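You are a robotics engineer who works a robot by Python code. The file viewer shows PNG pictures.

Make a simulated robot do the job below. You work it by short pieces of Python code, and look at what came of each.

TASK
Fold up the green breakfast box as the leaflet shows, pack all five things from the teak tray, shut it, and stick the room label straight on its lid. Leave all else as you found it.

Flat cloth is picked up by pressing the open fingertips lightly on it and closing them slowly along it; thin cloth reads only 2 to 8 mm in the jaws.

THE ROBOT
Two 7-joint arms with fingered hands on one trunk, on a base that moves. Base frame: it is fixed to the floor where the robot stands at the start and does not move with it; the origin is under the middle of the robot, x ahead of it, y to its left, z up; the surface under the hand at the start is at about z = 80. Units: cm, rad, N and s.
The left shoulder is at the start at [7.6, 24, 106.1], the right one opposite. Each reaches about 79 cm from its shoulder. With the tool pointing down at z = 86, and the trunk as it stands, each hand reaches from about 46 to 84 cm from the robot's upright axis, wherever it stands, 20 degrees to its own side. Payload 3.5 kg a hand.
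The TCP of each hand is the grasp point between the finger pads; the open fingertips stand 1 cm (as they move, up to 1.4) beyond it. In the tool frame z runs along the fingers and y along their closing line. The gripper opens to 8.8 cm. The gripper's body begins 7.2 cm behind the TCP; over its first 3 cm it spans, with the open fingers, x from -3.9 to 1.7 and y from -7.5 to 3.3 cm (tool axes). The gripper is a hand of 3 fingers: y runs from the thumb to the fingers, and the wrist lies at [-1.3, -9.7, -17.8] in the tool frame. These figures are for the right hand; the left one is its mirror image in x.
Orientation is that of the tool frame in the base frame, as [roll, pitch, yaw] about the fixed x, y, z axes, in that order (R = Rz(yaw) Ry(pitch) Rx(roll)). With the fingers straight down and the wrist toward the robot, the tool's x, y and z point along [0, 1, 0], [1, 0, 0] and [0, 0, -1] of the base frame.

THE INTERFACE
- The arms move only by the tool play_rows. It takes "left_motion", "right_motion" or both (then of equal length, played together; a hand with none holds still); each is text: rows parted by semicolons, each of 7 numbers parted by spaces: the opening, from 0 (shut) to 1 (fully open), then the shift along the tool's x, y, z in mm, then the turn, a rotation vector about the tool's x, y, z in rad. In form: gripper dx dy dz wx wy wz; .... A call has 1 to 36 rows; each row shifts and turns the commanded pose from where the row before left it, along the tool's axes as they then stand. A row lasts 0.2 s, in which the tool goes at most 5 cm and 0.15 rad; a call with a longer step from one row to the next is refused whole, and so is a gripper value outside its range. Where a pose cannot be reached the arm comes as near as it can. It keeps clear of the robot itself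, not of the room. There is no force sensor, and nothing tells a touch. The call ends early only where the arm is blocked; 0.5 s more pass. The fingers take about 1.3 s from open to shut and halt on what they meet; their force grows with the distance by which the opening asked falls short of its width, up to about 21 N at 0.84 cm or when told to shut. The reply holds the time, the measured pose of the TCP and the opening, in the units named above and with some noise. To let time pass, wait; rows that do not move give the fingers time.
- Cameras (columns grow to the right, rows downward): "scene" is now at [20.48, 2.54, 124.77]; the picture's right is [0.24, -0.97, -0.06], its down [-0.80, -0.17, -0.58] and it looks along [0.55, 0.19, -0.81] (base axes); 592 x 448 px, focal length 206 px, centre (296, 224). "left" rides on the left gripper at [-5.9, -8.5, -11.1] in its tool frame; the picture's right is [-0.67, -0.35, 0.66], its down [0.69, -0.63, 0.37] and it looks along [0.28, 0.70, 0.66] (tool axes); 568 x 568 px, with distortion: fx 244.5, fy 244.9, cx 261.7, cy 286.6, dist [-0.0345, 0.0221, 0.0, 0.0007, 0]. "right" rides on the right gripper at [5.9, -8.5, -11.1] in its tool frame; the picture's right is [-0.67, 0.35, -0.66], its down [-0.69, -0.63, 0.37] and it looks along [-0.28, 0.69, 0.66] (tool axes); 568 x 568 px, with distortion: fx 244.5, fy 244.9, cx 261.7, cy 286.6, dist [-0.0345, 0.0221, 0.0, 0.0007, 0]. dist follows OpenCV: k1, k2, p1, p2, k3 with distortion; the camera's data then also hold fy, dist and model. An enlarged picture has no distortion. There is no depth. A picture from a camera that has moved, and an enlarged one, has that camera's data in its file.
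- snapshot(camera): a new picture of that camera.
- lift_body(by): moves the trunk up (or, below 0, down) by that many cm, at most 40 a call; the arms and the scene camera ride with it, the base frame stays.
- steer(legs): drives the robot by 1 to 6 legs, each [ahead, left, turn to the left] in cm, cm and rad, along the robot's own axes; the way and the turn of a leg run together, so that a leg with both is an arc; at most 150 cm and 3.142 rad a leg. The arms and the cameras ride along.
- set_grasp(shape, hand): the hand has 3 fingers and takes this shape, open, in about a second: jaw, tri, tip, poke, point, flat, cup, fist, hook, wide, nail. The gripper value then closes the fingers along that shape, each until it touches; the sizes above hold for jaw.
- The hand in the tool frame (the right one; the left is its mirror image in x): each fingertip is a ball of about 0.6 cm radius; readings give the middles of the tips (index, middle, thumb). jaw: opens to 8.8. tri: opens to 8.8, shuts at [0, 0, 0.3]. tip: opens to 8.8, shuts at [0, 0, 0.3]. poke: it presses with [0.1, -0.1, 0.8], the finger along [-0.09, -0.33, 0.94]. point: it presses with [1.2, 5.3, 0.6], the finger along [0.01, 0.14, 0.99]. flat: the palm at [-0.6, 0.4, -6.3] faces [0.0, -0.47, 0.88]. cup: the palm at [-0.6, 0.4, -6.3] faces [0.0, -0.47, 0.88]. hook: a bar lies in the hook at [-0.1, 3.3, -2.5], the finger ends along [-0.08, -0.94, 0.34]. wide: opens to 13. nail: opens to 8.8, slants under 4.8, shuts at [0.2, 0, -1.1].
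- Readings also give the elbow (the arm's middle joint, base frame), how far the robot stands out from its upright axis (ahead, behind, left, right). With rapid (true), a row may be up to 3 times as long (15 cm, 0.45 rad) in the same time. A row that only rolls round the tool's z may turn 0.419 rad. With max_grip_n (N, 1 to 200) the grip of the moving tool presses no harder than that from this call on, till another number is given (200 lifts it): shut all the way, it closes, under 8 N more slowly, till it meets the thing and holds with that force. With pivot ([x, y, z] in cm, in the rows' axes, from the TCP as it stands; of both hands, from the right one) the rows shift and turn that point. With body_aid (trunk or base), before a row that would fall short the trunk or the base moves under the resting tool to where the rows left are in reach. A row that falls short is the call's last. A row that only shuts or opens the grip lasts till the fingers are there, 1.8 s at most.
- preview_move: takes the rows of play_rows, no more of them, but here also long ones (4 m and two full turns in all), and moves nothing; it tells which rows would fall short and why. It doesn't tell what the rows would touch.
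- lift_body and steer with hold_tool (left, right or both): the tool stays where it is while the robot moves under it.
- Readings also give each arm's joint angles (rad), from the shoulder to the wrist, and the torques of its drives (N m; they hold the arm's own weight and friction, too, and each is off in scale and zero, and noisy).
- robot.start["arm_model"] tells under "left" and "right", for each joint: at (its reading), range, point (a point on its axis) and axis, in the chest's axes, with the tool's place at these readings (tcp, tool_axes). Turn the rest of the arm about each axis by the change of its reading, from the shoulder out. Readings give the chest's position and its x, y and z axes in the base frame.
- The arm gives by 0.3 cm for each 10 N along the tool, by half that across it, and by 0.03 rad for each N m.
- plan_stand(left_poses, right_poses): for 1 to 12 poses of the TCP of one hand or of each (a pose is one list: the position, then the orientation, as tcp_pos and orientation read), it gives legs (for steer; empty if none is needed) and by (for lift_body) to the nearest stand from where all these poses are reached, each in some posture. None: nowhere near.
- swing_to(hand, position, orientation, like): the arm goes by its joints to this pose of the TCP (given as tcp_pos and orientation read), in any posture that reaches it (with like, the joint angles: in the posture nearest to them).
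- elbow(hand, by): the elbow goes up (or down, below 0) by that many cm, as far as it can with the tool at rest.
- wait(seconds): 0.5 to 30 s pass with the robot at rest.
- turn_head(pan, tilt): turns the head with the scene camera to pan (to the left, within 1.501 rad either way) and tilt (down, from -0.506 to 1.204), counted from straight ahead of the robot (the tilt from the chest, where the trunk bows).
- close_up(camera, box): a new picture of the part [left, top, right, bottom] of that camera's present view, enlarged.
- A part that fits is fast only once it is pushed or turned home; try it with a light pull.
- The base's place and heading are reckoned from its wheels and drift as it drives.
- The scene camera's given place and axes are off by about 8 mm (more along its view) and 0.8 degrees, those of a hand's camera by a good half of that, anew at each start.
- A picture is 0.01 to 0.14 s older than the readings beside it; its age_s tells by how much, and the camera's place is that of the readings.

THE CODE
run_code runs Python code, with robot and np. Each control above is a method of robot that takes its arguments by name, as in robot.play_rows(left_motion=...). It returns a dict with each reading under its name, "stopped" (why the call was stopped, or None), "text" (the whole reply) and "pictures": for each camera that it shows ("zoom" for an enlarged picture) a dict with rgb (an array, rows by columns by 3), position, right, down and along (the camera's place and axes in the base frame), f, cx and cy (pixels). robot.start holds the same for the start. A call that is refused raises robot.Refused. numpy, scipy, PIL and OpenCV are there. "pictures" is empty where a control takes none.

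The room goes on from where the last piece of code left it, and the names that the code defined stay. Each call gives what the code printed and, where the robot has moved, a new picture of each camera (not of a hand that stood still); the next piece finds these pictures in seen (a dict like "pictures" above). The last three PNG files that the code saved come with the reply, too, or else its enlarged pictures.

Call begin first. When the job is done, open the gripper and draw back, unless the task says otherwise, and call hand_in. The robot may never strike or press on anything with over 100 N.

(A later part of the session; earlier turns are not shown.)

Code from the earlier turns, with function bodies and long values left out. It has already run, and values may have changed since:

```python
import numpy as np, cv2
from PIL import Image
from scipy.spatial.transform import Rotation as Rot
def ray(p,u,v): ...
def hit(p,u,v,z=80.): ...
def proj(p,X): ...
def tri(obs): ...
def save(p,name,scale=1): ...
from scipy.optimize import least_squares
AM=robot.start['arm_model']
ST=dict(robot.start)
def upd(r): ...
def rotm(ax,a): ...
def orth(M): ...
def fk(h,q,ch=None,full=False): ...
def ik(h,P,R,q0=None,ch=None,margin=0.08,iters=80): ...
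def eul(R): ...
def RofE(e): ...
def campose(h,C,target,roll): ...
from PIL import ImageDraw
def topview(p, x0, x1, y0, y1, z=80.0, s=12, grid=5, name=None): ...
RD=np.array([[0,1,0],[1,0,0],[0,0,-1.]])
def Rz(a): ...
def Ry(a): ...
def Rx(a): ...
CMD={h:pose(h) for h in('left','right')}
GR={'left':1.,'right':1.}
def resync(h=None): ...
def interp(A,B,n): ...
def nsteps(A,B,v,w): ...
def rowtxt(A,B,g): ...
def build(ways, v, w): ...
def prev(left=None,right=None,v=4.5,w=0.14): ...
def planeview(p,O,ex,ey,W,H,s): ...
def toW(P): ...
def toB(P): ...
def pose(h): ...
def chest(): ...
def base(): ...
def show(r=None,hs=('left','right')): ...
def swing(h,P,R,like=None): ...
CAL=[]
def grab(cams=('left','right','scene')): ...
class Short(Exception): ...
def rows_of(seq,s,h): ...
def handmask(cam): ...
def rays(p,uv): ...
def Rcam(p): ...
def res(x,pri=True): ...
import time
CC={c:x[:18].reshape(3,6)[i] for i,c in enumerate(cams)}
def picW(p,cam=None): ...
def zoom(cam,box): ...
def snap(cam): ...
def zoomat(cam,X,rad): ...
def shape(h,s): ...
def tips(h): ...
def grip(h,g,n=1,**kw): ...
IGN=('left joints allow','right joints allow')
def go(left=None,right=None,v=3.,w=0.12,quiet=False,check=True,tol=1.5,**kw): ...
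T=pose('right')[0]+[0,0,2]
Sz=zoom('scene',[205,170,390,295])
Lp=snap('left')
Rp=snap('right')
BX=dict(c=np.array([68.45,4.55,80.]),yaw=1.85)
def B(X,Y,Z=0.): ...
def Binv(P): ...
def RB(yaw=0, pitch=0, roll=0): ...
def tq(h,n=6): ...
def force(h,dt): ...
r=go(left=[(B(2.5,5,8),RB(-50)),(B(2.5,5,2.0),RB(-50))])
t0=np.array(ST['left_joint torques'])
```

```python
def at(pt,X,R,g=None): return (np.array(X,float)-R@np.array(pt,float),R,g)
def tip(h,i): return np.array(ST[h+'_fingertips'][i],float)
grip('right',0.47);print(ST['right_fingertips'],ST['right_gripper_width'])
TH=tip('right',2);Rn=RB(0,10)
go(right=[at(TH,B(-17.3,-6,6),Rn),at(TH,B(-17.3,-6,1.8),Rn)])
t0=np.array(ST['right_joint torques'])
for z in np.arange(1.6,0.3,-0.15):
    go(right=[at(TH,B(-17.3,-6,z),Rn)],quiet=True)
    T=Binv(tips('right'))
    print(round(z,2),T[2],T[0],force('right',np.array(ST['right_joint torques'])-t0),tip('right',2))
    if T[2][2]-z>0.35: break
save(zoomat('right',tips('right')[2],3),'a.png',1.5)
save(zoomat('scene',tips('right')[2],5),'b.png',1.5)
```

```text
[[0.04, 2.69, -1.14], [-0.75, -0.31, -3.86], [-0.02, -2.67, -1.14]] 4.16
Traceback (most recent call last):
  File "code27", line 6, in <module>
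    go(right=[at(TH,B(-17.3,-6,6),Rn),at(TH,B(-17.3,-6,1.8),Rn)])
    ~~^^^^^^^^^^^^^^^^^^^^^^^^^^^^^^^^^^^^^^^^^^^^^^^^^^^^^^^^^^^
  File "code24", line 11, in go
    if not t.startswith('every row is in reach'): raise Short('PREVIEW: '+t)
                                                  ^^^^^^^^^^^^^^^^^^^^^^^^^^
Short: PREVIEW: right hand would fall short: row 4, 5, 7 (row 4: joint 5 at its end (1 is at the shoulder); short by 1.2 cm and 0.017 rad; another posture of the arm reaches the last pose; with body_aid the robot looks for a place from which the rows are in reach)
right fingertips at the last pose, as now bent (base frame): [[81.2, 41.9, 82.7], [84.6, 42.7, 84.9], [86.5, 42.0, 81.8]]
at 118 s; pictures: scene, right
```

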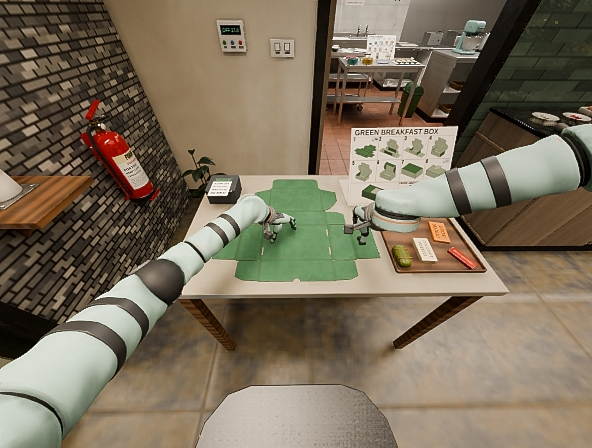

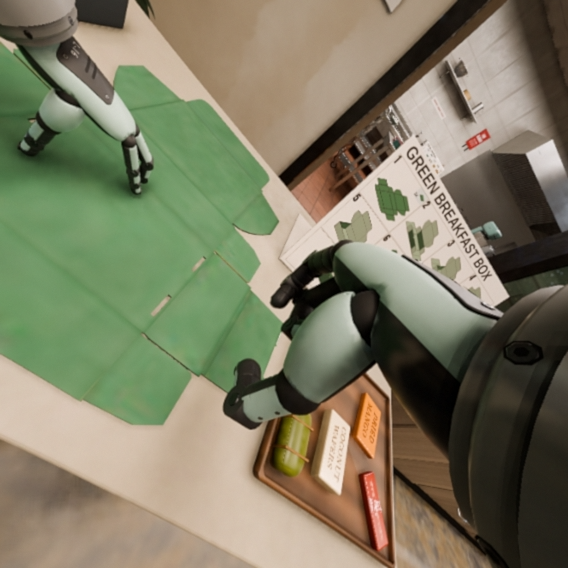

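```python
def ikm(h,P,R,q0,ch=None,iters=60,gain=0.15):
    rg=np.array(AM[h]['range']);lo=rg[:,0]+0.03;hi=rg[:,1]-0.03;mid=rg.mean(1);hw=(rg[:,1]-rg[:,0])/2
    q=np.clip(np.array(q0,float),lo,hi);ch=ch or chest()
    for it in range(iters):
        p,r,pts,axs=fk(h,q,ch,True)
        e=np.r_[P-p,20*Rot.from_matrix(R@r.T).as_rotvec()]
        J=np.vstack([np.cross(axs,p-pts).T,20*axs.T])
        Ji=J.T@np.linalg.inv(J@J.T+1.0*np.eye(6))
        nv=np.linalg.svd(J)[2][-1]
        u=(q-mid)/hw;g=-(u**5)*gain*(it<iters-6)
        dq=Ji@e+nv*(nv@g)*3
        dq*=min(1,0.3/max(1e-9,np.abs(dq).max()))
        q=np.clip(q+dq,lo,hi)
        if np.abs(dq).max()<2e-3: break
    return q,np.linalg.norm(e)
def marg(h,q):
    rg=np.array(AM[h]['range']);return float(np.minimum(q-rg[:,0],rg[:,1]-q).min())
def postures(h,poses,n=14,ch=None,seed=0,top=4,pr=True):
    rng=np.random.default_rng(seed);rg=np.array(AM[h]['range']);out=[]
    path=[poses[0][:2]]
    for W in poses[1:]:
        A=path[-1];Bq=(np.array(W[0],float),W[1]);path+=interp((np.array(A[0],float),A[1]),Bq,nsteps((np.array(A[0],float),A[1]),Bq,8,0.35))
    for k in range(n):
        q0=np.array(ST[h+'_joint angles']) if k==0 else np.r_[rng.uniform(0.3,2.2),rng.uniform(0,1.5),rng.uniform(-2,1),rng.uniform(0.8,2),rng.uniform(-2.5,2.5,3)]
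        q,e=ikm(h,np.array(path[0][0],float),path[0][1],q0,ch)
        if e>0.3 or any(np.abs(q-o[1][0]).max()<0.4 for o in out): continue
        Q=[q];em=e
        for P,R in path[1:]:
            q,e=ikm(h,P,R,q,ch,iters=25);Q.append(q);em=max(em,e)
        Q=np.array(Q);out.append((min(marg(h,x) for x in Q)-em,Q,em,k))
    out.sort(key=lambda o:-o[0])
    if pr:
        for o in out[:top]: print(f'{h} k{o[3]} margin {o[0]:.2f} err {o[2]:.2f} min|q6| {np.abs(o[1][:,5]).min():.2f}',o[1][0],'->',o[1][-1],'elb',fk(h,o[1][0],ch,True)[2][3])
        if not out: print(h,'none')
    return out
t0=time.time()
o=postures('right',[CMD['right'],at(TH,B(-17.3,-6,0.8),Rn),at(TH,B(-12,-6,6),Rn),at(TH,B(-4,-6,6),Rn)],n=24,top=8)
print(time.time()-t0)
```

```text
right k3 margin 0.43 err 0.02 min|q6| 1.52 [ 0.61  0.05 -0.03  2.04  0.87 -2.41  1.1 ] -> [ 0.77  0.29 -0.64  1.52  0.48 -1.52  1.31] elb [ 31.08 -19.23  92.37]
right k6 margin 0.41 err 0.03 min|q6| 1.51 [ 0.7   0.54 -0.38  2.05  1.2  -2.23  1.52] -> [ 0.78  0.31 -0.66  1.52  0.49 -1.51  1.32] elb [ 34.36 -31.91  97.75]
right k11 margin 0.41 err 0.02 min|q6| 1.51 [ 1.17  1.05 -1.08  2.07  1.29 -1.65  1.79] -> [ 0.81  0.35 -0.72  1.52  0.52 -1.51  1.37] elb [ 38.15 -39.82 114.15]
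right k0 margin -3.67 err 3.70 min|q6| 1.00 [ 1.8   1.11 -1.86  2.08 -2.57  1.17 -1.8 ] -> [ 1.73  0.52 -2.09  1.53 -2.78  1.   -1.35] elb [ 39.62 -36.81 127.24]
0.8109426498413086
at 118 s; pictures: none, as the robot has not moved
```

```python
go(right=[((58,-20,110),RB(0))])
q,e=ikm('right',np.array([58,-20,110.]),RB(0),[1.17,1.05,-1.08,2.07,1.29,-1.65,1.79]);print(q,e)
r=swing('right',(58,-20,110),RB(0),like=q);show(r)
go(right=[at(TH,B(-17.3,-6,6),Rn),at(TH,B(-17.3,-6,1.8),Rn)])
t0=np.array(ST['right_joint torques'])
for z in np.arange(1.6,0.3,-0.15):
    go(right=[at(TH,B(-17.3,-6,z),Rn)],quiet=True)
    T=Binv(tips('right'))
    print(round(z,2),T[2],T[0],force('right',np.array(ST['right_joint torques'])-t0),tip('right',2))
    if T[2][2]-z>0.35: break
save(zoomat('right',tips('right')[2],3),'a.png',1.5)
save(zoomat('scene',tips('right')[2],5),'b.png',1.5)
```

```text
right at [ 57.89 -20.3  110.28] err [-0.11 -0.3   0.28] rot [ 0.1 -0.1 -0.3] w 4.16 q [ 2.37  1.46 -2.17  2.13 -2.04  1.05 -2.24]
[ 1.51  1.46 -1.12  2.11  1.72 -1.52  1.53] 3.280562537351757e-05
left [71.12  9.21 81.23] z [ 0.   -0.01 -1.  ] y [ 0.67 -0.74  0.01] w 8.78 q [ 1.07  0.31 -0.74  0.87  1.36 -1.02 -0.12] elb [ 39.97  30.4  103.14]
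right [ 58.01 -19.93 109.96] z [ 0.  0. -1.] y [1.   0.03 0.  ] w 4.14 q [ 1.51  1.48 -1.11  2.13  1.73 -1.52  1.53] elb [ 31.1  -44.97 126.18]
clock 123.4 base [8.55, 3.81, 0.031] chest [  9.1    3.4  117.94] [0.11 0.   0.99]
right at [54.1  -2.1  81.07] err [-0.08 -0.21 -0.07] rot [-0.1  0.1  0. ] w 4.14 q [ 1.08  0.68 -1.51  1.96  0.68 -1.7   2.28]
1.6 [-17.19  -6.07   1.65] [-11.91  -6.01   2.57] [ 0.02  0.13 -0.71] [-0.02 -2.67 -1.14]
1.45 [-17.25  -6.06   1.4 ] [-11.97  -5.99   2.32] [ 1.57  2.1  -3.18] [-0.02 -2.67 -1.14]
1.3 [-17.25  -5.96   1.4 ] [-11.96  -5.89   2.32] [ 1.11  1.56 -1.85] [-0.02 -2.67 -1.14]
1.15 [-17.16  -5.98   1.08] [-11.88  -5.92   2.  ] [ 1.66  2.03 -1.94] [-0.02 -2.67 -1.14]
1.0 [-17.2   -5.93   1.04] [-11.92  -5.87   1.96] [ 1.58  3.56 -3.17] [-0.02 -2.67 -1.14]
0.85 [-17.39  -5.96   0.81] [-12.11  -5.9    1.73] [ 1.94  1.74 -1.96] [-0.02 -2.67 -1.14]
0.7 [-17.35  -6.02   0.68] [-12.07  -5.95   1.6 ] [-0.77  0.37 -0.22] [-0.02 -2.67 -1.14]
0.55 [-17.46  -6.03   0.79] [-12.07  -5.97   1.55] [ 1.55  2.05 -4.11] [-0.02 -2.75 -1.31]
0.4 [-17.37  -5.98   0.87] [-11.98  -5.91   1.63] [ 0.62  1.89 -5.76] [-0.02 -2.75 -1.31]
at 132 s; pictures: scene, right, a.png, b.png
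```

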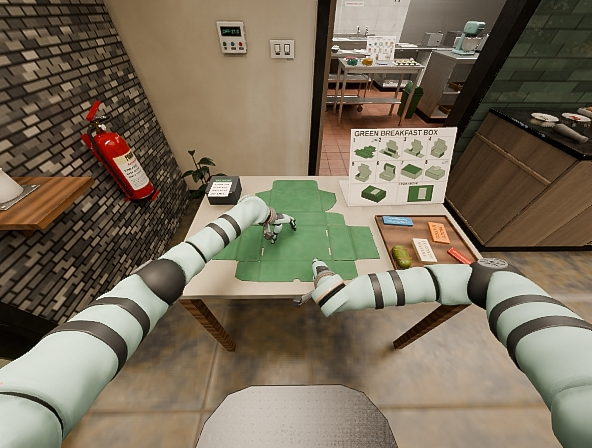

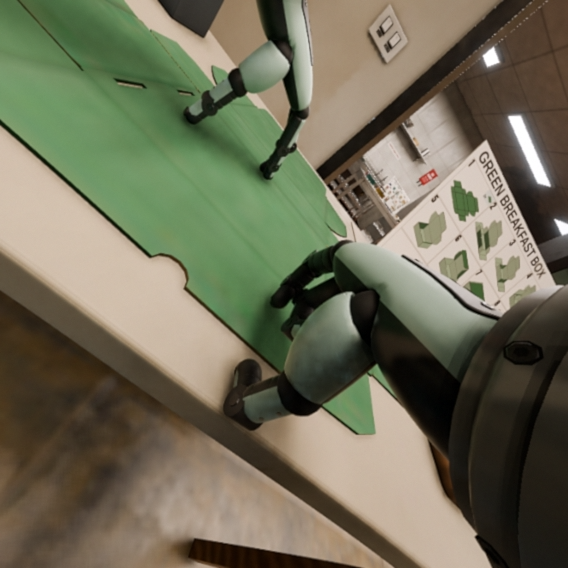

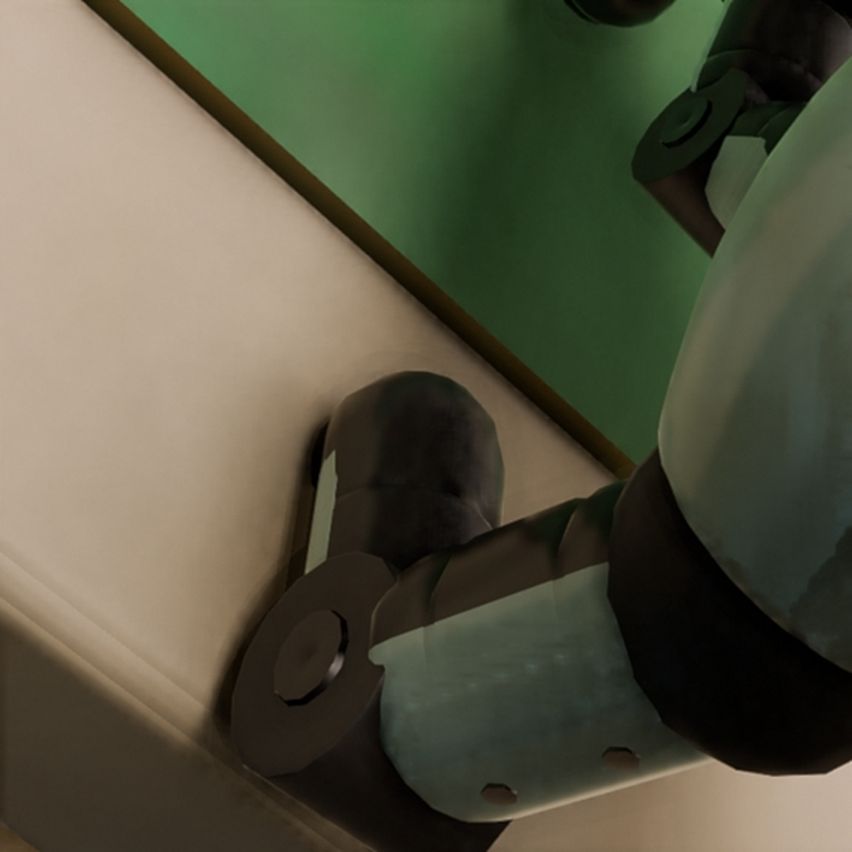

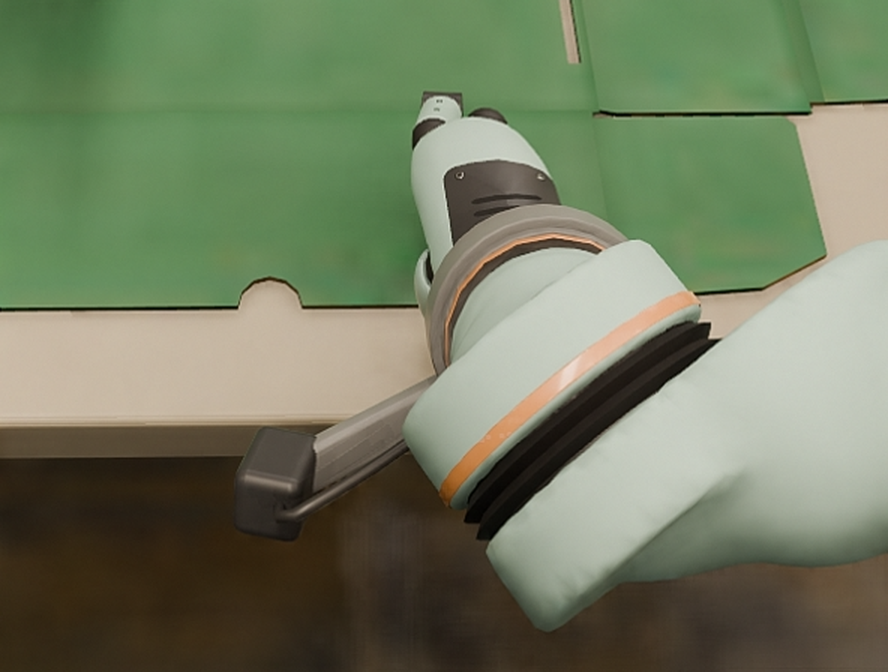

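```python
Zt=zoomat('right',tips('right')[2],3)
P,R=pose('right')
def ontoolx(p,u,v,x,h='right'):
    P,R=pose(h);o=R.T@(p['position']-P);d=R.T@ray(p,u,v);return o+d*(x-o[0])/d[0]
for n,uv,x in(('knuckle',(310,658),0.75),('nailtip',(325,423),0.45),('nailbase',(290,585),0.5)):
    t=ontoolx(Zt,uv[0]/1.5,uv[1]/1.5,x);print(n,t,Binv(P+R@t))
print(proj(Zt,tips('right')[2])*1.5, Binv(hit(Zt,400/1.5,292/1.5,80.05)))
for X in(-16.8,-16.3,-15.8,-15.3):
    go(right=[at(TH,B(X,-6,0.5),Rn)],quiet=True,v=0.5)
    T=Binv(tips('right'));print(X,T[2],force('right',np.array(ST['right_joint torques'])-t0),tip('right',2))
save(zoomat('right',tips('right')[2],3),'a.png',1.5)
```

```text
knuckle [ 0.75 -5.04 -2.56] [-19.85  -5.22   1.71]
nailtip [ 0.45 -3.01 -0.84] [-17.55  -5.51   0.37]
nailbase [ 0.5  -4.35 -1.51] [-18.99  -5.47   0.79]
[[424.99 421.03]] [-15.86  -5.89   0.05]
-16.8 [-17.04  -5.79   0.66] [ 3.51  2.7  -7.4 ] [ 0.09 -2.84 -1.13]
-16.3 [-16.54  -5.84   0.5 ] [ 4.85  3.39 -8.53] [ 0.09 -2.84 -1.13]
-15.8 [-15.94  -5.67   0.73] [ 6.41  1.63 -7.88] [ 0.22 -2.7  -1.21]
-15.3 [-15.79  -5.7    0.53] [ 8.21  2.06 -6.71] [ 0.06 -2.79 -1.09]
at 135 s; pictures: scene, right, a.png
```

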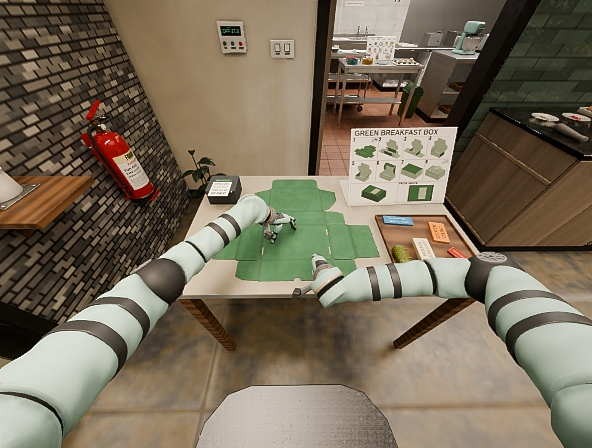

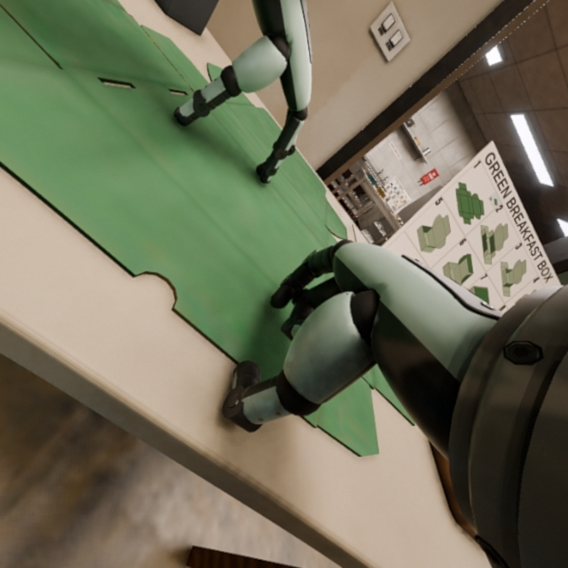

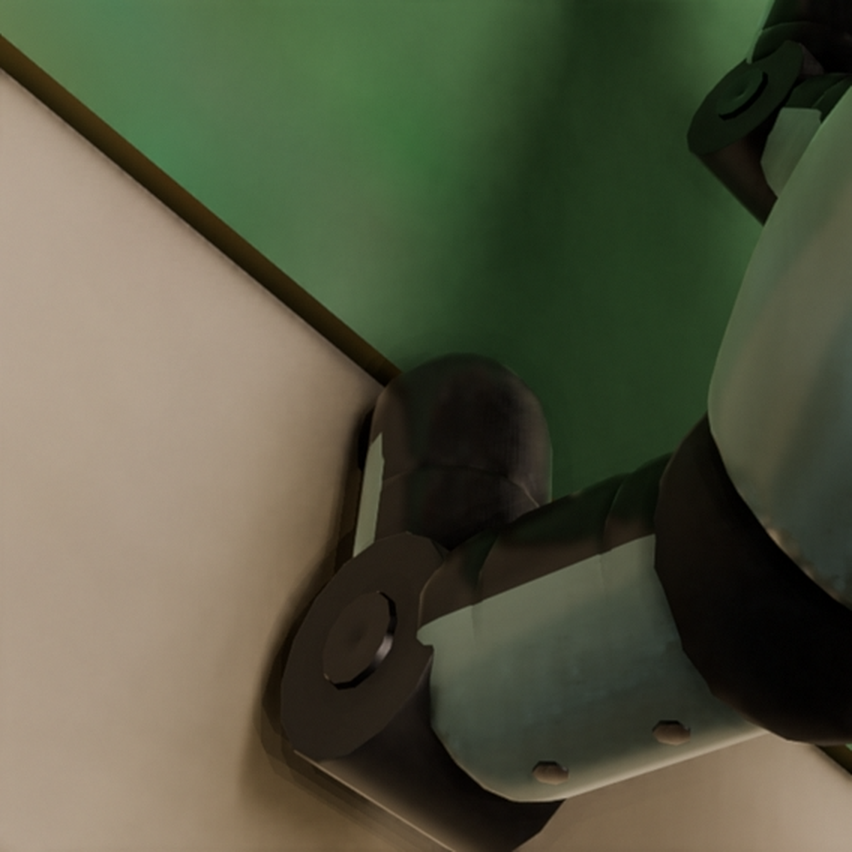

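```python
go(right=[at(TH,B(-17.3,-6,1.0),Rn),at(TH,B(-17.3,-10,12),Rn)])
ANG=dict(F=0,Bk=0,FL=0,FR=0,BL=0,BR=0,L=0,R=0,L1=0,R1=0,L2=0,R2=0,lid=0,WL=0,WR=0,T=0)
def frames(A=None):
    A={**ANG,**(A or {})}
    # a frame: origin on the hinge, u outward, v along hinge, n inner-side normal (box coords)
    def child(fr,ou,ov,du,dv,ang):
        o,u,v,n=fr;o2=o+u*ou+v*ov;u0=u*du+v*dv;v2=np.cross(n,u0);a=np.radians(ang)
        return (o2,u0*np.cos(a)+n*np.sin(a),v2,n*np.cos(a)-u0*np.sin(a))
    F={'floor':(np.array([0,0,0.15]),np.array([1.,0,0]),np.array([0,1.,0]),np.array([0,0,1.]))}
    F['F']=child(F['floor'],-7.95,0,-1,0,A['F']);F['Bk']=child(F['floor'],7.95,0,1,0,A['Bk'])
    F['FL']=child(F['F'],0,-11.9,0,-1,A['FL']);F['FR']=child(F['F'],0,11.9,0,1,A['FR'])
    F['BL']=child(F['Bk'],0,11.9,0,1,A['BL']);F['BR']=child(F['Bk'],0,-11.9,0,-1,A['BR'])
    for s,k in((1,'L'),(-1,'R')):
        F[k]=child(F['floor'],0,12.2*s,0,s,A[k]);F[k+'1']=child(F[k],7.85,0,1,0,A[k+'1']);F[k+'2']=child(F[k+'1'],0.6,0,1,0,A[k+'2'])
    F['lid']=child(F['Bk'],7.65,0,1,0,A['lid']);F['T']=child(F['lid'],15.3,0,1,0,A['T'])
    F['WL']=child(F['lid'],0,11.15,0,1,A['WL']);F['WR']=child(F['lid'],0,-11.15,0,-1,A['WR'])
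    return F
_ear=np.array([(0,.25),(7.2,.25),(7.5,.55),(7.5,6.0),(4.95,7.3),(0,7.5)])
_wing=np.array([(0,.2),(1.5,.5),(3,1.4),(4.6,3),(6,5),(6.8,6.6),(6.8,12.3),(0,14.7)])
_in=np.array([(0,-7.55),(7.65,-7.3),(7.65,-5.7),(7.95,-5.6),(7.95,-2.8),(7.65,-2.7),(7.65,2.7),(7.95,2.8),(7.95,5.6),(7.65,5.7),(7.65,7.3),(0,7.55)])
def rect(a,b): return np.array([(0,-b),(a,-b),(a,b),(0,b)])
POLY=dict(floor=np.array([(-7.95,-12.2),(7.95,-12.2),(7.95,12.2),(-7.95,12.2)]),
 F=np.array([(0,-12),(7.7,-12),(7.7,-1.1),(6.9,-.75),(6.6,0),(6.9,.75),(7.7,1.1),(7.7,12),(0,12)]),Bk=rect(7.65,12),
 FL=_ear,FR=_ear*[1,-1],BL=_ear*[1,-1],BR=_ear,L=rect(7.85,8.05),R=rect(7.85,8.05),L1=rect(.6,7.6),R1=rect(.6,7.6),L2=_in,R2=_in,
 lid=rect(15.3,11.15),T=np.array([(0,-10.65),(5.2,-10.65),(6.6,-10.05),(7.2,-8.65),(7.2,8.65),(6.6,10.05),(5.2,10.65),(0,10.65)]),WL=_wing*[1,-1],WR=_wing)
def ppt(k,u,v,n=0,A=None):
    o,U,V,N=frames(A)[k];return B(*(o+U*u+V*v+N*n))
def outlines(A=None):
    F=frames(A);out={}
    for k,P in POLY.items():
        o,U,V,N=F[k];out[k]=np.array([B(*(o+U*a+V*b)) for a,b in P])
    for i,(sx,sy) in enumerate(((1,1),(1,-1),(-1,1),(-1,-1))):
        out[f's{i}']=np.array([B(sx*a,sy*b,.15) for a,b in((2.6,11.4),(5.8,11.4),(5.8,11.9),(2.6,11.9))])
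    return out
def overlay(p,name,scale=1.5,A=None,keys=None,pts=None):
    I=Image.fromarray(np.asarray(p['rgb']).astype(np.uint8));I=I.resize((int(I.width*scale),int(I.height*scale)),Image.LANCZOS);d=ImageDraw.Draw(I)
    for k,P in outlines(A).items():
        if keys is not None and k not in keys: continue
        for a,b in zip(P,np.roll(P,-1,0)):
            S=a+(b-a)*np.linspace(0,1,8)[:,None]
            if ((S-p['position'])@p['along']).min()<2: continue
            d.line([tuple(x) for x in (proj(p,S)+.5)*scale],fill=(255,0,255),width=1)
    for X in (pts if pts is not None else []):
        u,v=(proj(p,X)[0]+.5)*scale;d.ellipse([u-3,v-3,u+3,v+3],outline=(255,255,0))
    I.save(name)
from scipy import ndimage as ndi
def edgefit(ps,free=(),keys=None,pose_free=True,rad=(10,6,3,2),verbose=True):
    # fit box pose / hinge angles to green|non-green borders
    data=[]
    for p in ps:
        im=np.asarray(p['rgb']).astype(np.float32);g=(im[...,1]-(im[...,0]+im[...,2])/2)/(im.sum(-1)/3+15)
        g=ndi.gaussian_filter(g,0.8);gy,gx=np.gradient(g);data.append((p,g,gx,gy))
    def samples():
        S=[];T=[]
        for k,P in outlines().items():
            if keys is not None and k not in keys: continue
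            for a,b,n in zip(P,np.roll(P,-1,0),NS[k]):
                t=(np.arange(n)+.5)/n;S.append(a+(b-a)*t[:,None]);T.append(np.tile((b-a)/np.linalg.norm(b-a),(n,1)))
        return np.vstack(S),np.vstack(T)
    NS={k:[max(1,int(np.linalg.norm(b-a)/0.6)) for a,b in zip(P,np.roll(P,-1,0))] for k,P in outlines().items()}
    def setx(x):
        BX['c'][:2]=x[:2];BX['yaw']=x[2]
        for k,a in zip(free,x[3:]): ANG[k]=a
    x=np.r_[BX['c'][:2],BX['yaw'],[ANG[k] for k in free]]
    for rr in rad:
        S,T=samples();M=[]
        for p,g,gx,gy in data:
            uv=proj(p,S);t=proj(p,S+.05*T)-uv;t/=np.linalg.norm(t,axis=1)[:,None]+1e-9;nn=np.c_[-t[:,1],t[:,0]]
            off=np.arange(-rr,rr+.01,.25);Q=uv[:,None]+nn[:,None]*off[None,:,None]
            G=np.abs(ndi.map_coordinates(gx,[Q[...,1],Q[...,0]],order=1)*nn[:,:1]+ndi.map_coordinates(gy,[Q[...,1],Q[...,0]],order=1)*nn[:,1:])
            j=G.argmax(1);ok=(G.max(1)>0.03)&(j>0)&(j<len(off)-1)&(((S-p['position'])@p['along'])>3)
            M.append((p,ok,Q[np.arange(len(j)),j][ok],nn[ok]))
        x0=x.copy()
        def f(x):
            setx(x);S,_=samples()
            return np.concatenate([((proj(p,S[ok])-q)*nn).sum(1) for p,ok,q,nn in M]+[(x[:3]-x0[:3])*(0.05 if pose_free else 300),(x[3:]-x0[3:])*0.03])
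        s=least_squares(f,x,loss='cauchy',f_scale=max(.7,rr/4),max_nfev=15);x=s.x;setx(x)
    if verbose: print('fit c',BX['c'],'yaw %.2f'%BX['yaw'],{k:round(ANG[k],1) for k in free},'n',[int(m[1].sum()) for m in M],'med %.2f'%np.median(np.abs(s.fun)))
def sview(rad=32,X=None): return zoomat('scene',B(6,0,0) if X is None else X,rad)
Sz=sview();edgefit([Sz],rad=(16,10,6,3,2));overlay(Sz,'a.png',2)
```

```text
right at [54.15 -5.93 91.45] err [-0.16 -0.04  0.11] rot [0.1 0.1 0.1] w 4.17 q [ 1.22  0.92 -1.38  2.25  0.97 -1.81  2.26]
fit c [68.53  4.51 80.  ] yaw 2.33 {} n [397] med 0.73
at 136 s; pictures: scene, right, a.png
```

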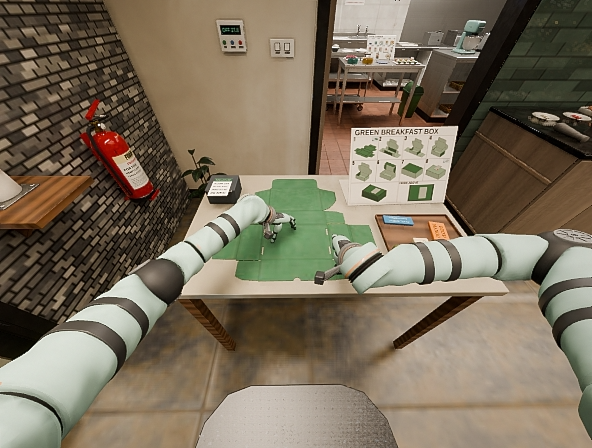

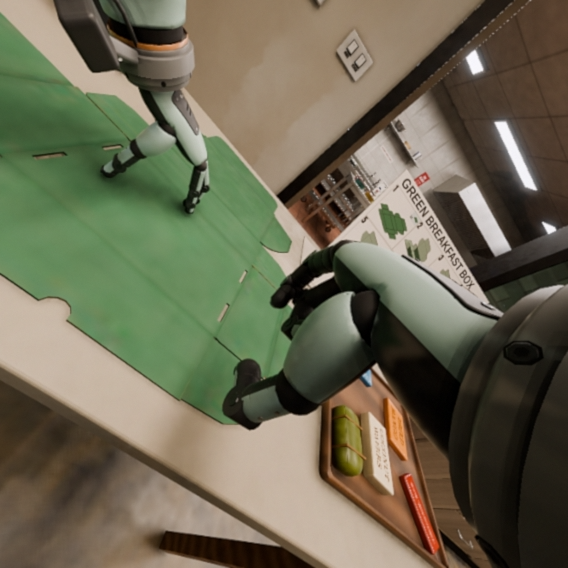

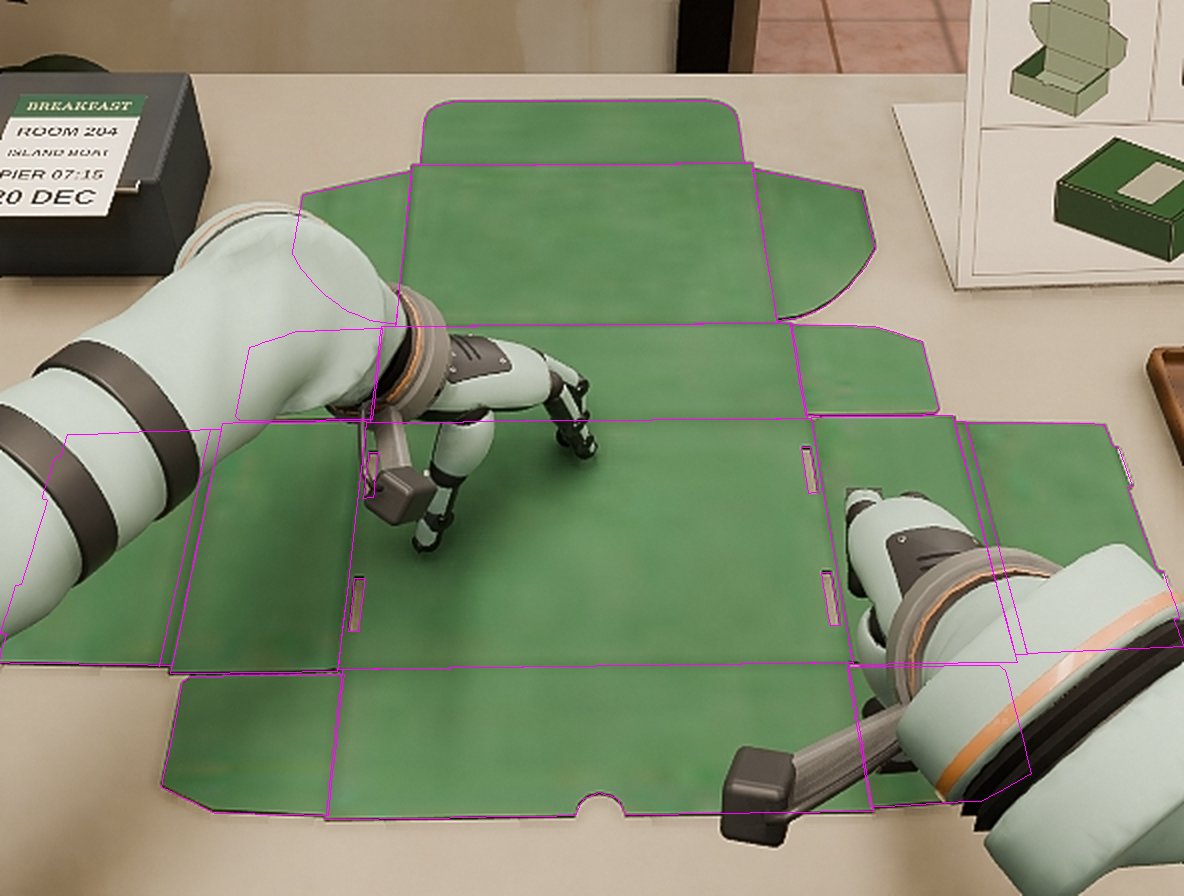

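```python
P,R=CMD['left']
go(left=[(P+Rz(2)@np.array([-6.5,0,0]),R)],v=1.0)
BX['c']+=Rz(2)@np.array([-6.5,0,0])
Sz=sview();edgefit([Sz],rad=(20,10,6,3,2));overlay(Sz,'a.png',2)
print('table edge',Binv(hit(snap('scene'),300,295,80.05)))
for yaw,pit in((0,30),(20,25),(35,25)):
    Rn=RB(yaw,pit)
    postures('right',[CMD['right'],at(TH,B(-18,-6,4),Rn),at(TH,B(-14.7,-6,-0.8),Rn),at(TH,B(-12,-6,6),Rn),at(TH,B(-4,-6,6),Rn)],n=1)
    print(prev(right=[at(TH,B(-18,-6,4),Rn),at(TH,B(-14.7,-6,-0.8),Rn),at(TH,B(-12,-6,6),Rn),at(TH,B(-4,-6,6),Rn)]))
```

```text
left at [64.45  9.19 81.13] err [ 0.16 -0.21  0.38] rot [-0.4 -0.2  0.2] w 8.76 q [ 0.9   0.45 -0.79  1.33  1.22 -1.12  0.21]
fit c [60.75  3.59 80.  ] yaw 2.20 {} n [145] med 0.30
table edge [-12.39  -0.17   0.05]
right k0 margin 0.21 err 0.03 min|q6| 1.27 [ 0.69  0.63 -0.8   2.21  0.84 -2.04  1.8 ] -> [ 0.36  0.25 -0.65  1.91 -0.13 -1.33  1.27] elb [ 33.56 -33.5   97.86]
every row is in reach
right fingertips at the last pose, as now bent (base frame): [[76.4, 42.3, 88.6], [80.4, 43.2, 89.5], [81.1, 42.5, 85.9]]
right k0 margin 0.19 err 0.02 min|q6| 1.06 [ 0.69  0.63 -0.8   2.21  0.84 -2.04  1.8 ] -> [ 0.5   0.52 -0.73  1.94  0.28 -1.12  1.08] elb [ 33.56 -33.5   97.86]
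every row is in reach
right fingertips at the last pose, as now bent (base frame): [[76.5, 40.7, 88.2], [79.9, 42.8, 89.5], [81.0, 42.5, 85.9]]
right k0 margin 0.18 err 0.02 min|q6| 0.79 [ 0.69  0.63 -0.8   2.21  0.84 -2.04  1.8 ] -> [ 0.66  0.73 -0.9   1.91  0.43 -0.8   0.97] elb [ 33.56 -33.5   97.86]
every row is in reach
right fingertips at the last pose, as now bent (base frame): [[77.2, 39.5, 88.2], [79.9, 42.5, 89.5], [81.1, 42.5, 85.9]]
at 138 s; pictures: scene, left, a.png
```

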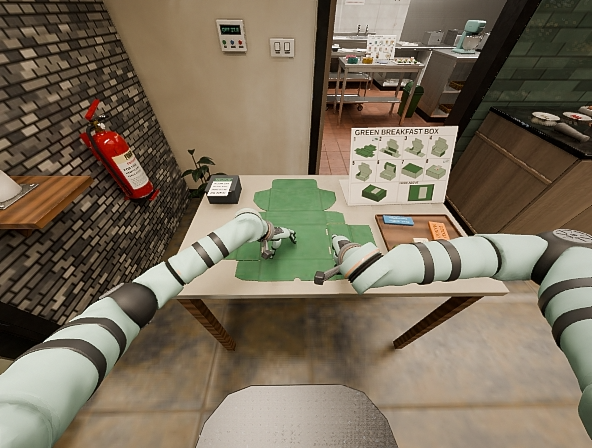

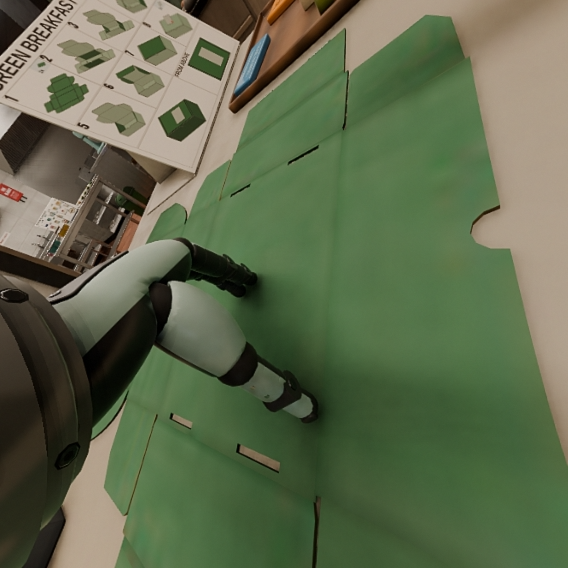

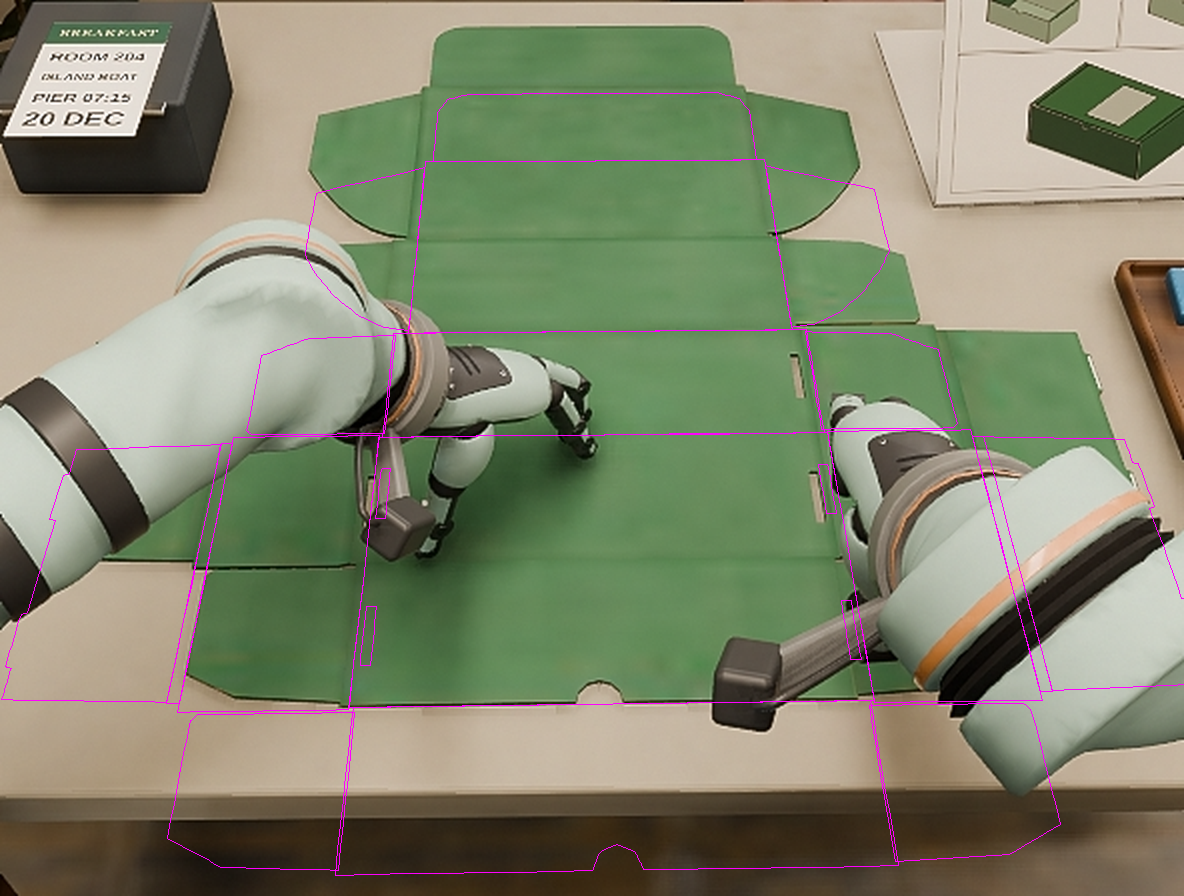

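```python
BX.update(c=np.array([68.5,4.5,80.]),yaw=2.)
edgefit([Rp],rad=(6,3,2));edgefit([Lp],rad=(6,3,2))
for p in CAL[2:12:3]:
    q=dict(p);c=CC['scene'];q['position']=p['position']+p['R0']@c[3:];q['right'],q['down'],q['along']=(p['R0']@Rot.from_rotvec(c[:3]).as_matrix()).T
    edgefit([q],rad=(3,2))
print('now');edgefit([Sz],rad=(10,6,3,2));edgefit([snap('left')],rad=(10,6,3,2));edgefit([snap('right')],rad=(10,6,3,2))
edgefit([Sz],rad=(10,6,3,2))
save(zoomat('left',tips('left')[2],2),'a.png',1.2);save(zoomat('left',tips('left')[0],2),'b.png',1.2)
print(Binv(tips('left')))
```

```text
fit c [68.39  4.52 80.  ] yaw 2.01 {} n [250] med 0.36
fit c [68.54  4.88 80.  ] yaw 1.94 {} n [290] med 0.32
fit c [68.48  4.63 80.  ] yaw 1.93 {} n [473] med 0.27
fit c [68.43  4.56 80.  ] yaw 1.87 {} n [464] med 0.26
fit c [68.43  4.64 80.  ] yaw 1.87 {} n [464] med 0.26
fit c [68.39  4.61 80.  ] yaw 1.80 {} n [339] med 0.26
now
fit c [68.52  4.52 80.  ] yaw 2.29 {} n [364] med 0.74
fit c [68.7   4.96 80.  ] yaw 2.31 {} n [346] med 0.47
fit c [68.76  4.59 80.  ] yaw 2.31 {} n [294] med 0.45
fit c [68.52  4.51 80.  ] yaw 2.30 {} n [365] med 0.73
[[-1.15  0.81  0.98]
 [ 0.09  1.57  0.86]
 [-7.    8.72  0.98]]
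at 138 s; pictures: a.png, b.png
```

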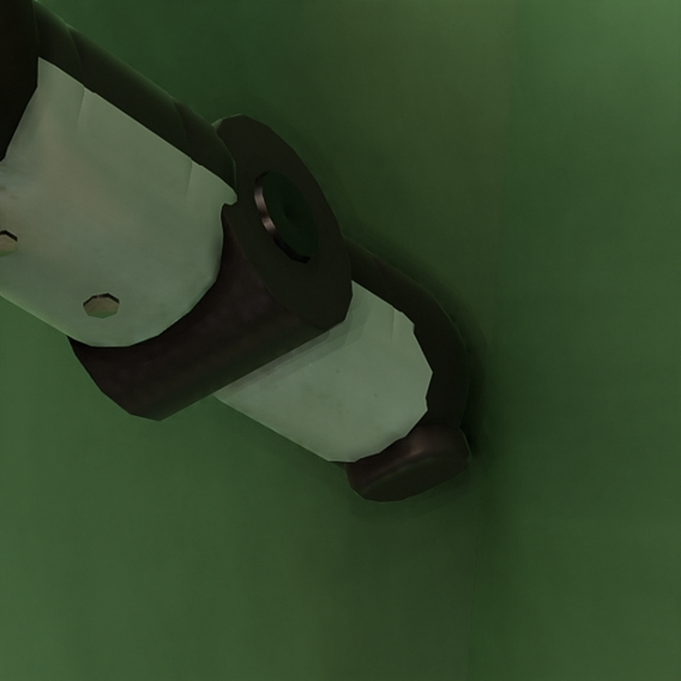

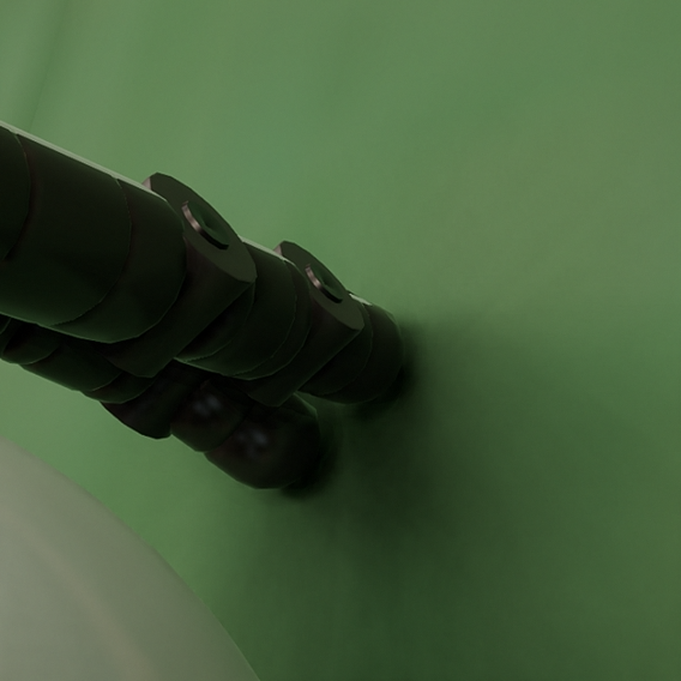

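```python
P,R=CMD['left'];go(left=[(P+[0,0,8],R),(B(-3,26,16),RB(-30))])
Sc=snap('scene');print(Sc['position'])
T=np.array([50,0,118.]);xa=Sc['position']-T;xa/=np.linalg.norm(xa)
ya=np.array([0,1,0.]);ya-=xa*(ya@xa);ya/=np.linalg.norm(ya);Rv=np.array([xa,ya,np.cross(xa,ya)]).T
Rv=Rv@Rx(-35)
print(Rv)
o=postures('right',[(T,Rv)],n=10)
print(prev(right=[((54,-10,105),RB(20,20)),(T,Rv)]))
```

```text
left at [64.81 30.37 96.18] err [ 0.33 -0.    0.18] rot [-0.3  0.1 -0.2] w 8.75 q [ 0.87  1.   -0.55  1.66  1.55 -1.38  0.51]
[ 22.33   4.25 138.49]
[[-0.8   0.42 -0.43]
 [ 0.12  0.81  0.57]
 [ 0.59  0.4  -0.7 ]]
right k1 margin 0.63 err 0.00 min|q6| 0.82 [ 1.91  1.28 -1.68  1.88 -0.15  0.82  2.11] -> [ 1.91  1.28 -1.68  1.88 -0.15  0.82  2.11] elb [ 35.95 -39.53 130.52]
right k0 margin 0.52 err 0.00 min|q6| 1.63 [ 0.98  0.62 -0.17  1.85  2.34 -1.63  0.66] -> [ 0.98  0.62 -0.17  1.85  2.34 -1.63  0.66] elb [ 40.07 -31.99 105.23]
right k8 margin 0.40 err 0.00 min|q6| 0.89 [ 2.23  1.2  -2.12  1.87 -2.46 -0.89 -0.92] -> [ 2.23  1.2  -2.12  1.87 -2.46 -0.89 -0.92] elb [ 35.05 -36.69 135.88]
every row is in reach
right fingertips at the last pose, as now bent (base frame): [[86.4, 38.4, 119.8], [85.9, 42.5, 120.2], [88.7, 42.8, 117.6]]
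at 141 s; pictures: scene, left
```

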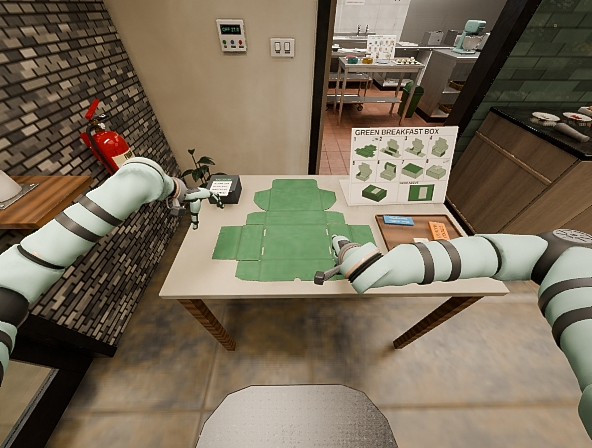

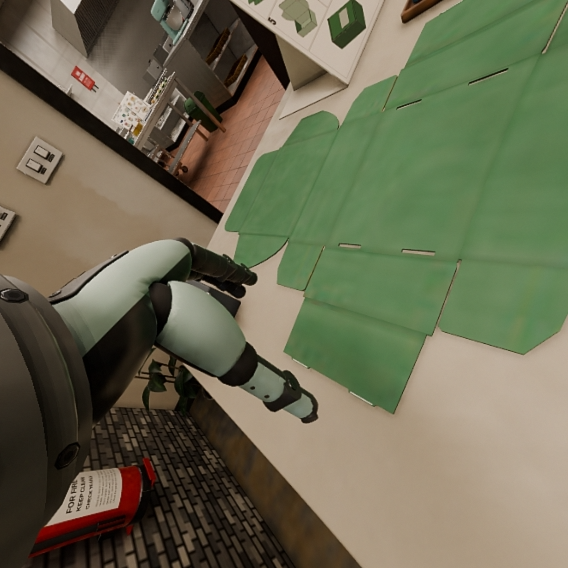

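```python
T=np.array([46,0,121.])
go(right=[((54,-10,105),RB(20,20)),(T,Rv)])
def sideview(h='right',cam='scene',y0=-7,y1=7,z0=-6,z1=2.5,s=60,x=0.):
    P,R=pose(h);Z=zoomat(cam,P+R@np.array([0,(y0+y1)/2,(z0+z1)/2]),(y1-y0)/2+.5)
    im=planeview(Z,P+R@np.array([x,y0,z0]),R[:,1],R[:,2],y1-y0,z1-z0,s)
    im=(255*(im/255.)**0.6).astype(np.uint8)
    I=Image.fromarray(im);d=ImageDraw.Draw(I)
    for y in range(int(np.ceil(y0)),int(y1)+1):
        d.text(((y-y0)*s,0),str(y),fill=(255,255,0))
        for z in range(int(np.ceil(z0)),int(z1)+1):
            u,v=(y-y0)*s,(z-z0)*s;d.line([u-2,v,u+2,v],fill=(255,0,0));d.line([u,v-2,u,v+2],fill=(255,0,0))
    for z in range(int(np.ceil(z0)),int(z1)+1): d.text((0,(z-z0)*s),str(z),fill=(255,255,0))
    for t in ST[h+'_fingertips']:
        u,v=(t[1]-y0)*s,(t[2]-z0)*s;d.ellipse([u-.6*s,v-.6*s,u+.6*s,v+.6*s],outline=(0,255,255))
    return np.array(I)
ims=[]
for g in(0.47,0.6,0.75,1.0):
    grip('right',g,2);ims.append(sideview());print(g,ST['right_fingertips'])
save(np.vstack(ims[:2]),'a.png');save(np.vstack(ims[2:]),'b.png')
```

```text
right at [ 46.12   0.24 121.13] err [0.12 0.24 0.13] rot [-0.   0.2 -0.1] w 4.17 q [ 1.35  1.24 -0.81  2.02  2.74 -0.91  0.16]
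0.47 [[0.04, 2.69, -1.14], [-0.75, -0.31, -3.86], [0.02, -2.69, -1.17]]
0.6 [[0.04, 3.15, -0.75], [-0.75, -0.31, -3.86], [0.02, -3.3, -0.82]]
0.75 [[-0.03, 3.82, -0.06], [-0.75, -0.31, -3.86], [-0.04, -3.99, -0.15]]
1.0 [[-0.01, 4.9, 0.27], [-0.75, -0.31, -3.86], [0.01, -4.99, 0.2]]
at 149 s; pictures: scene, right, a.png, b.png
```

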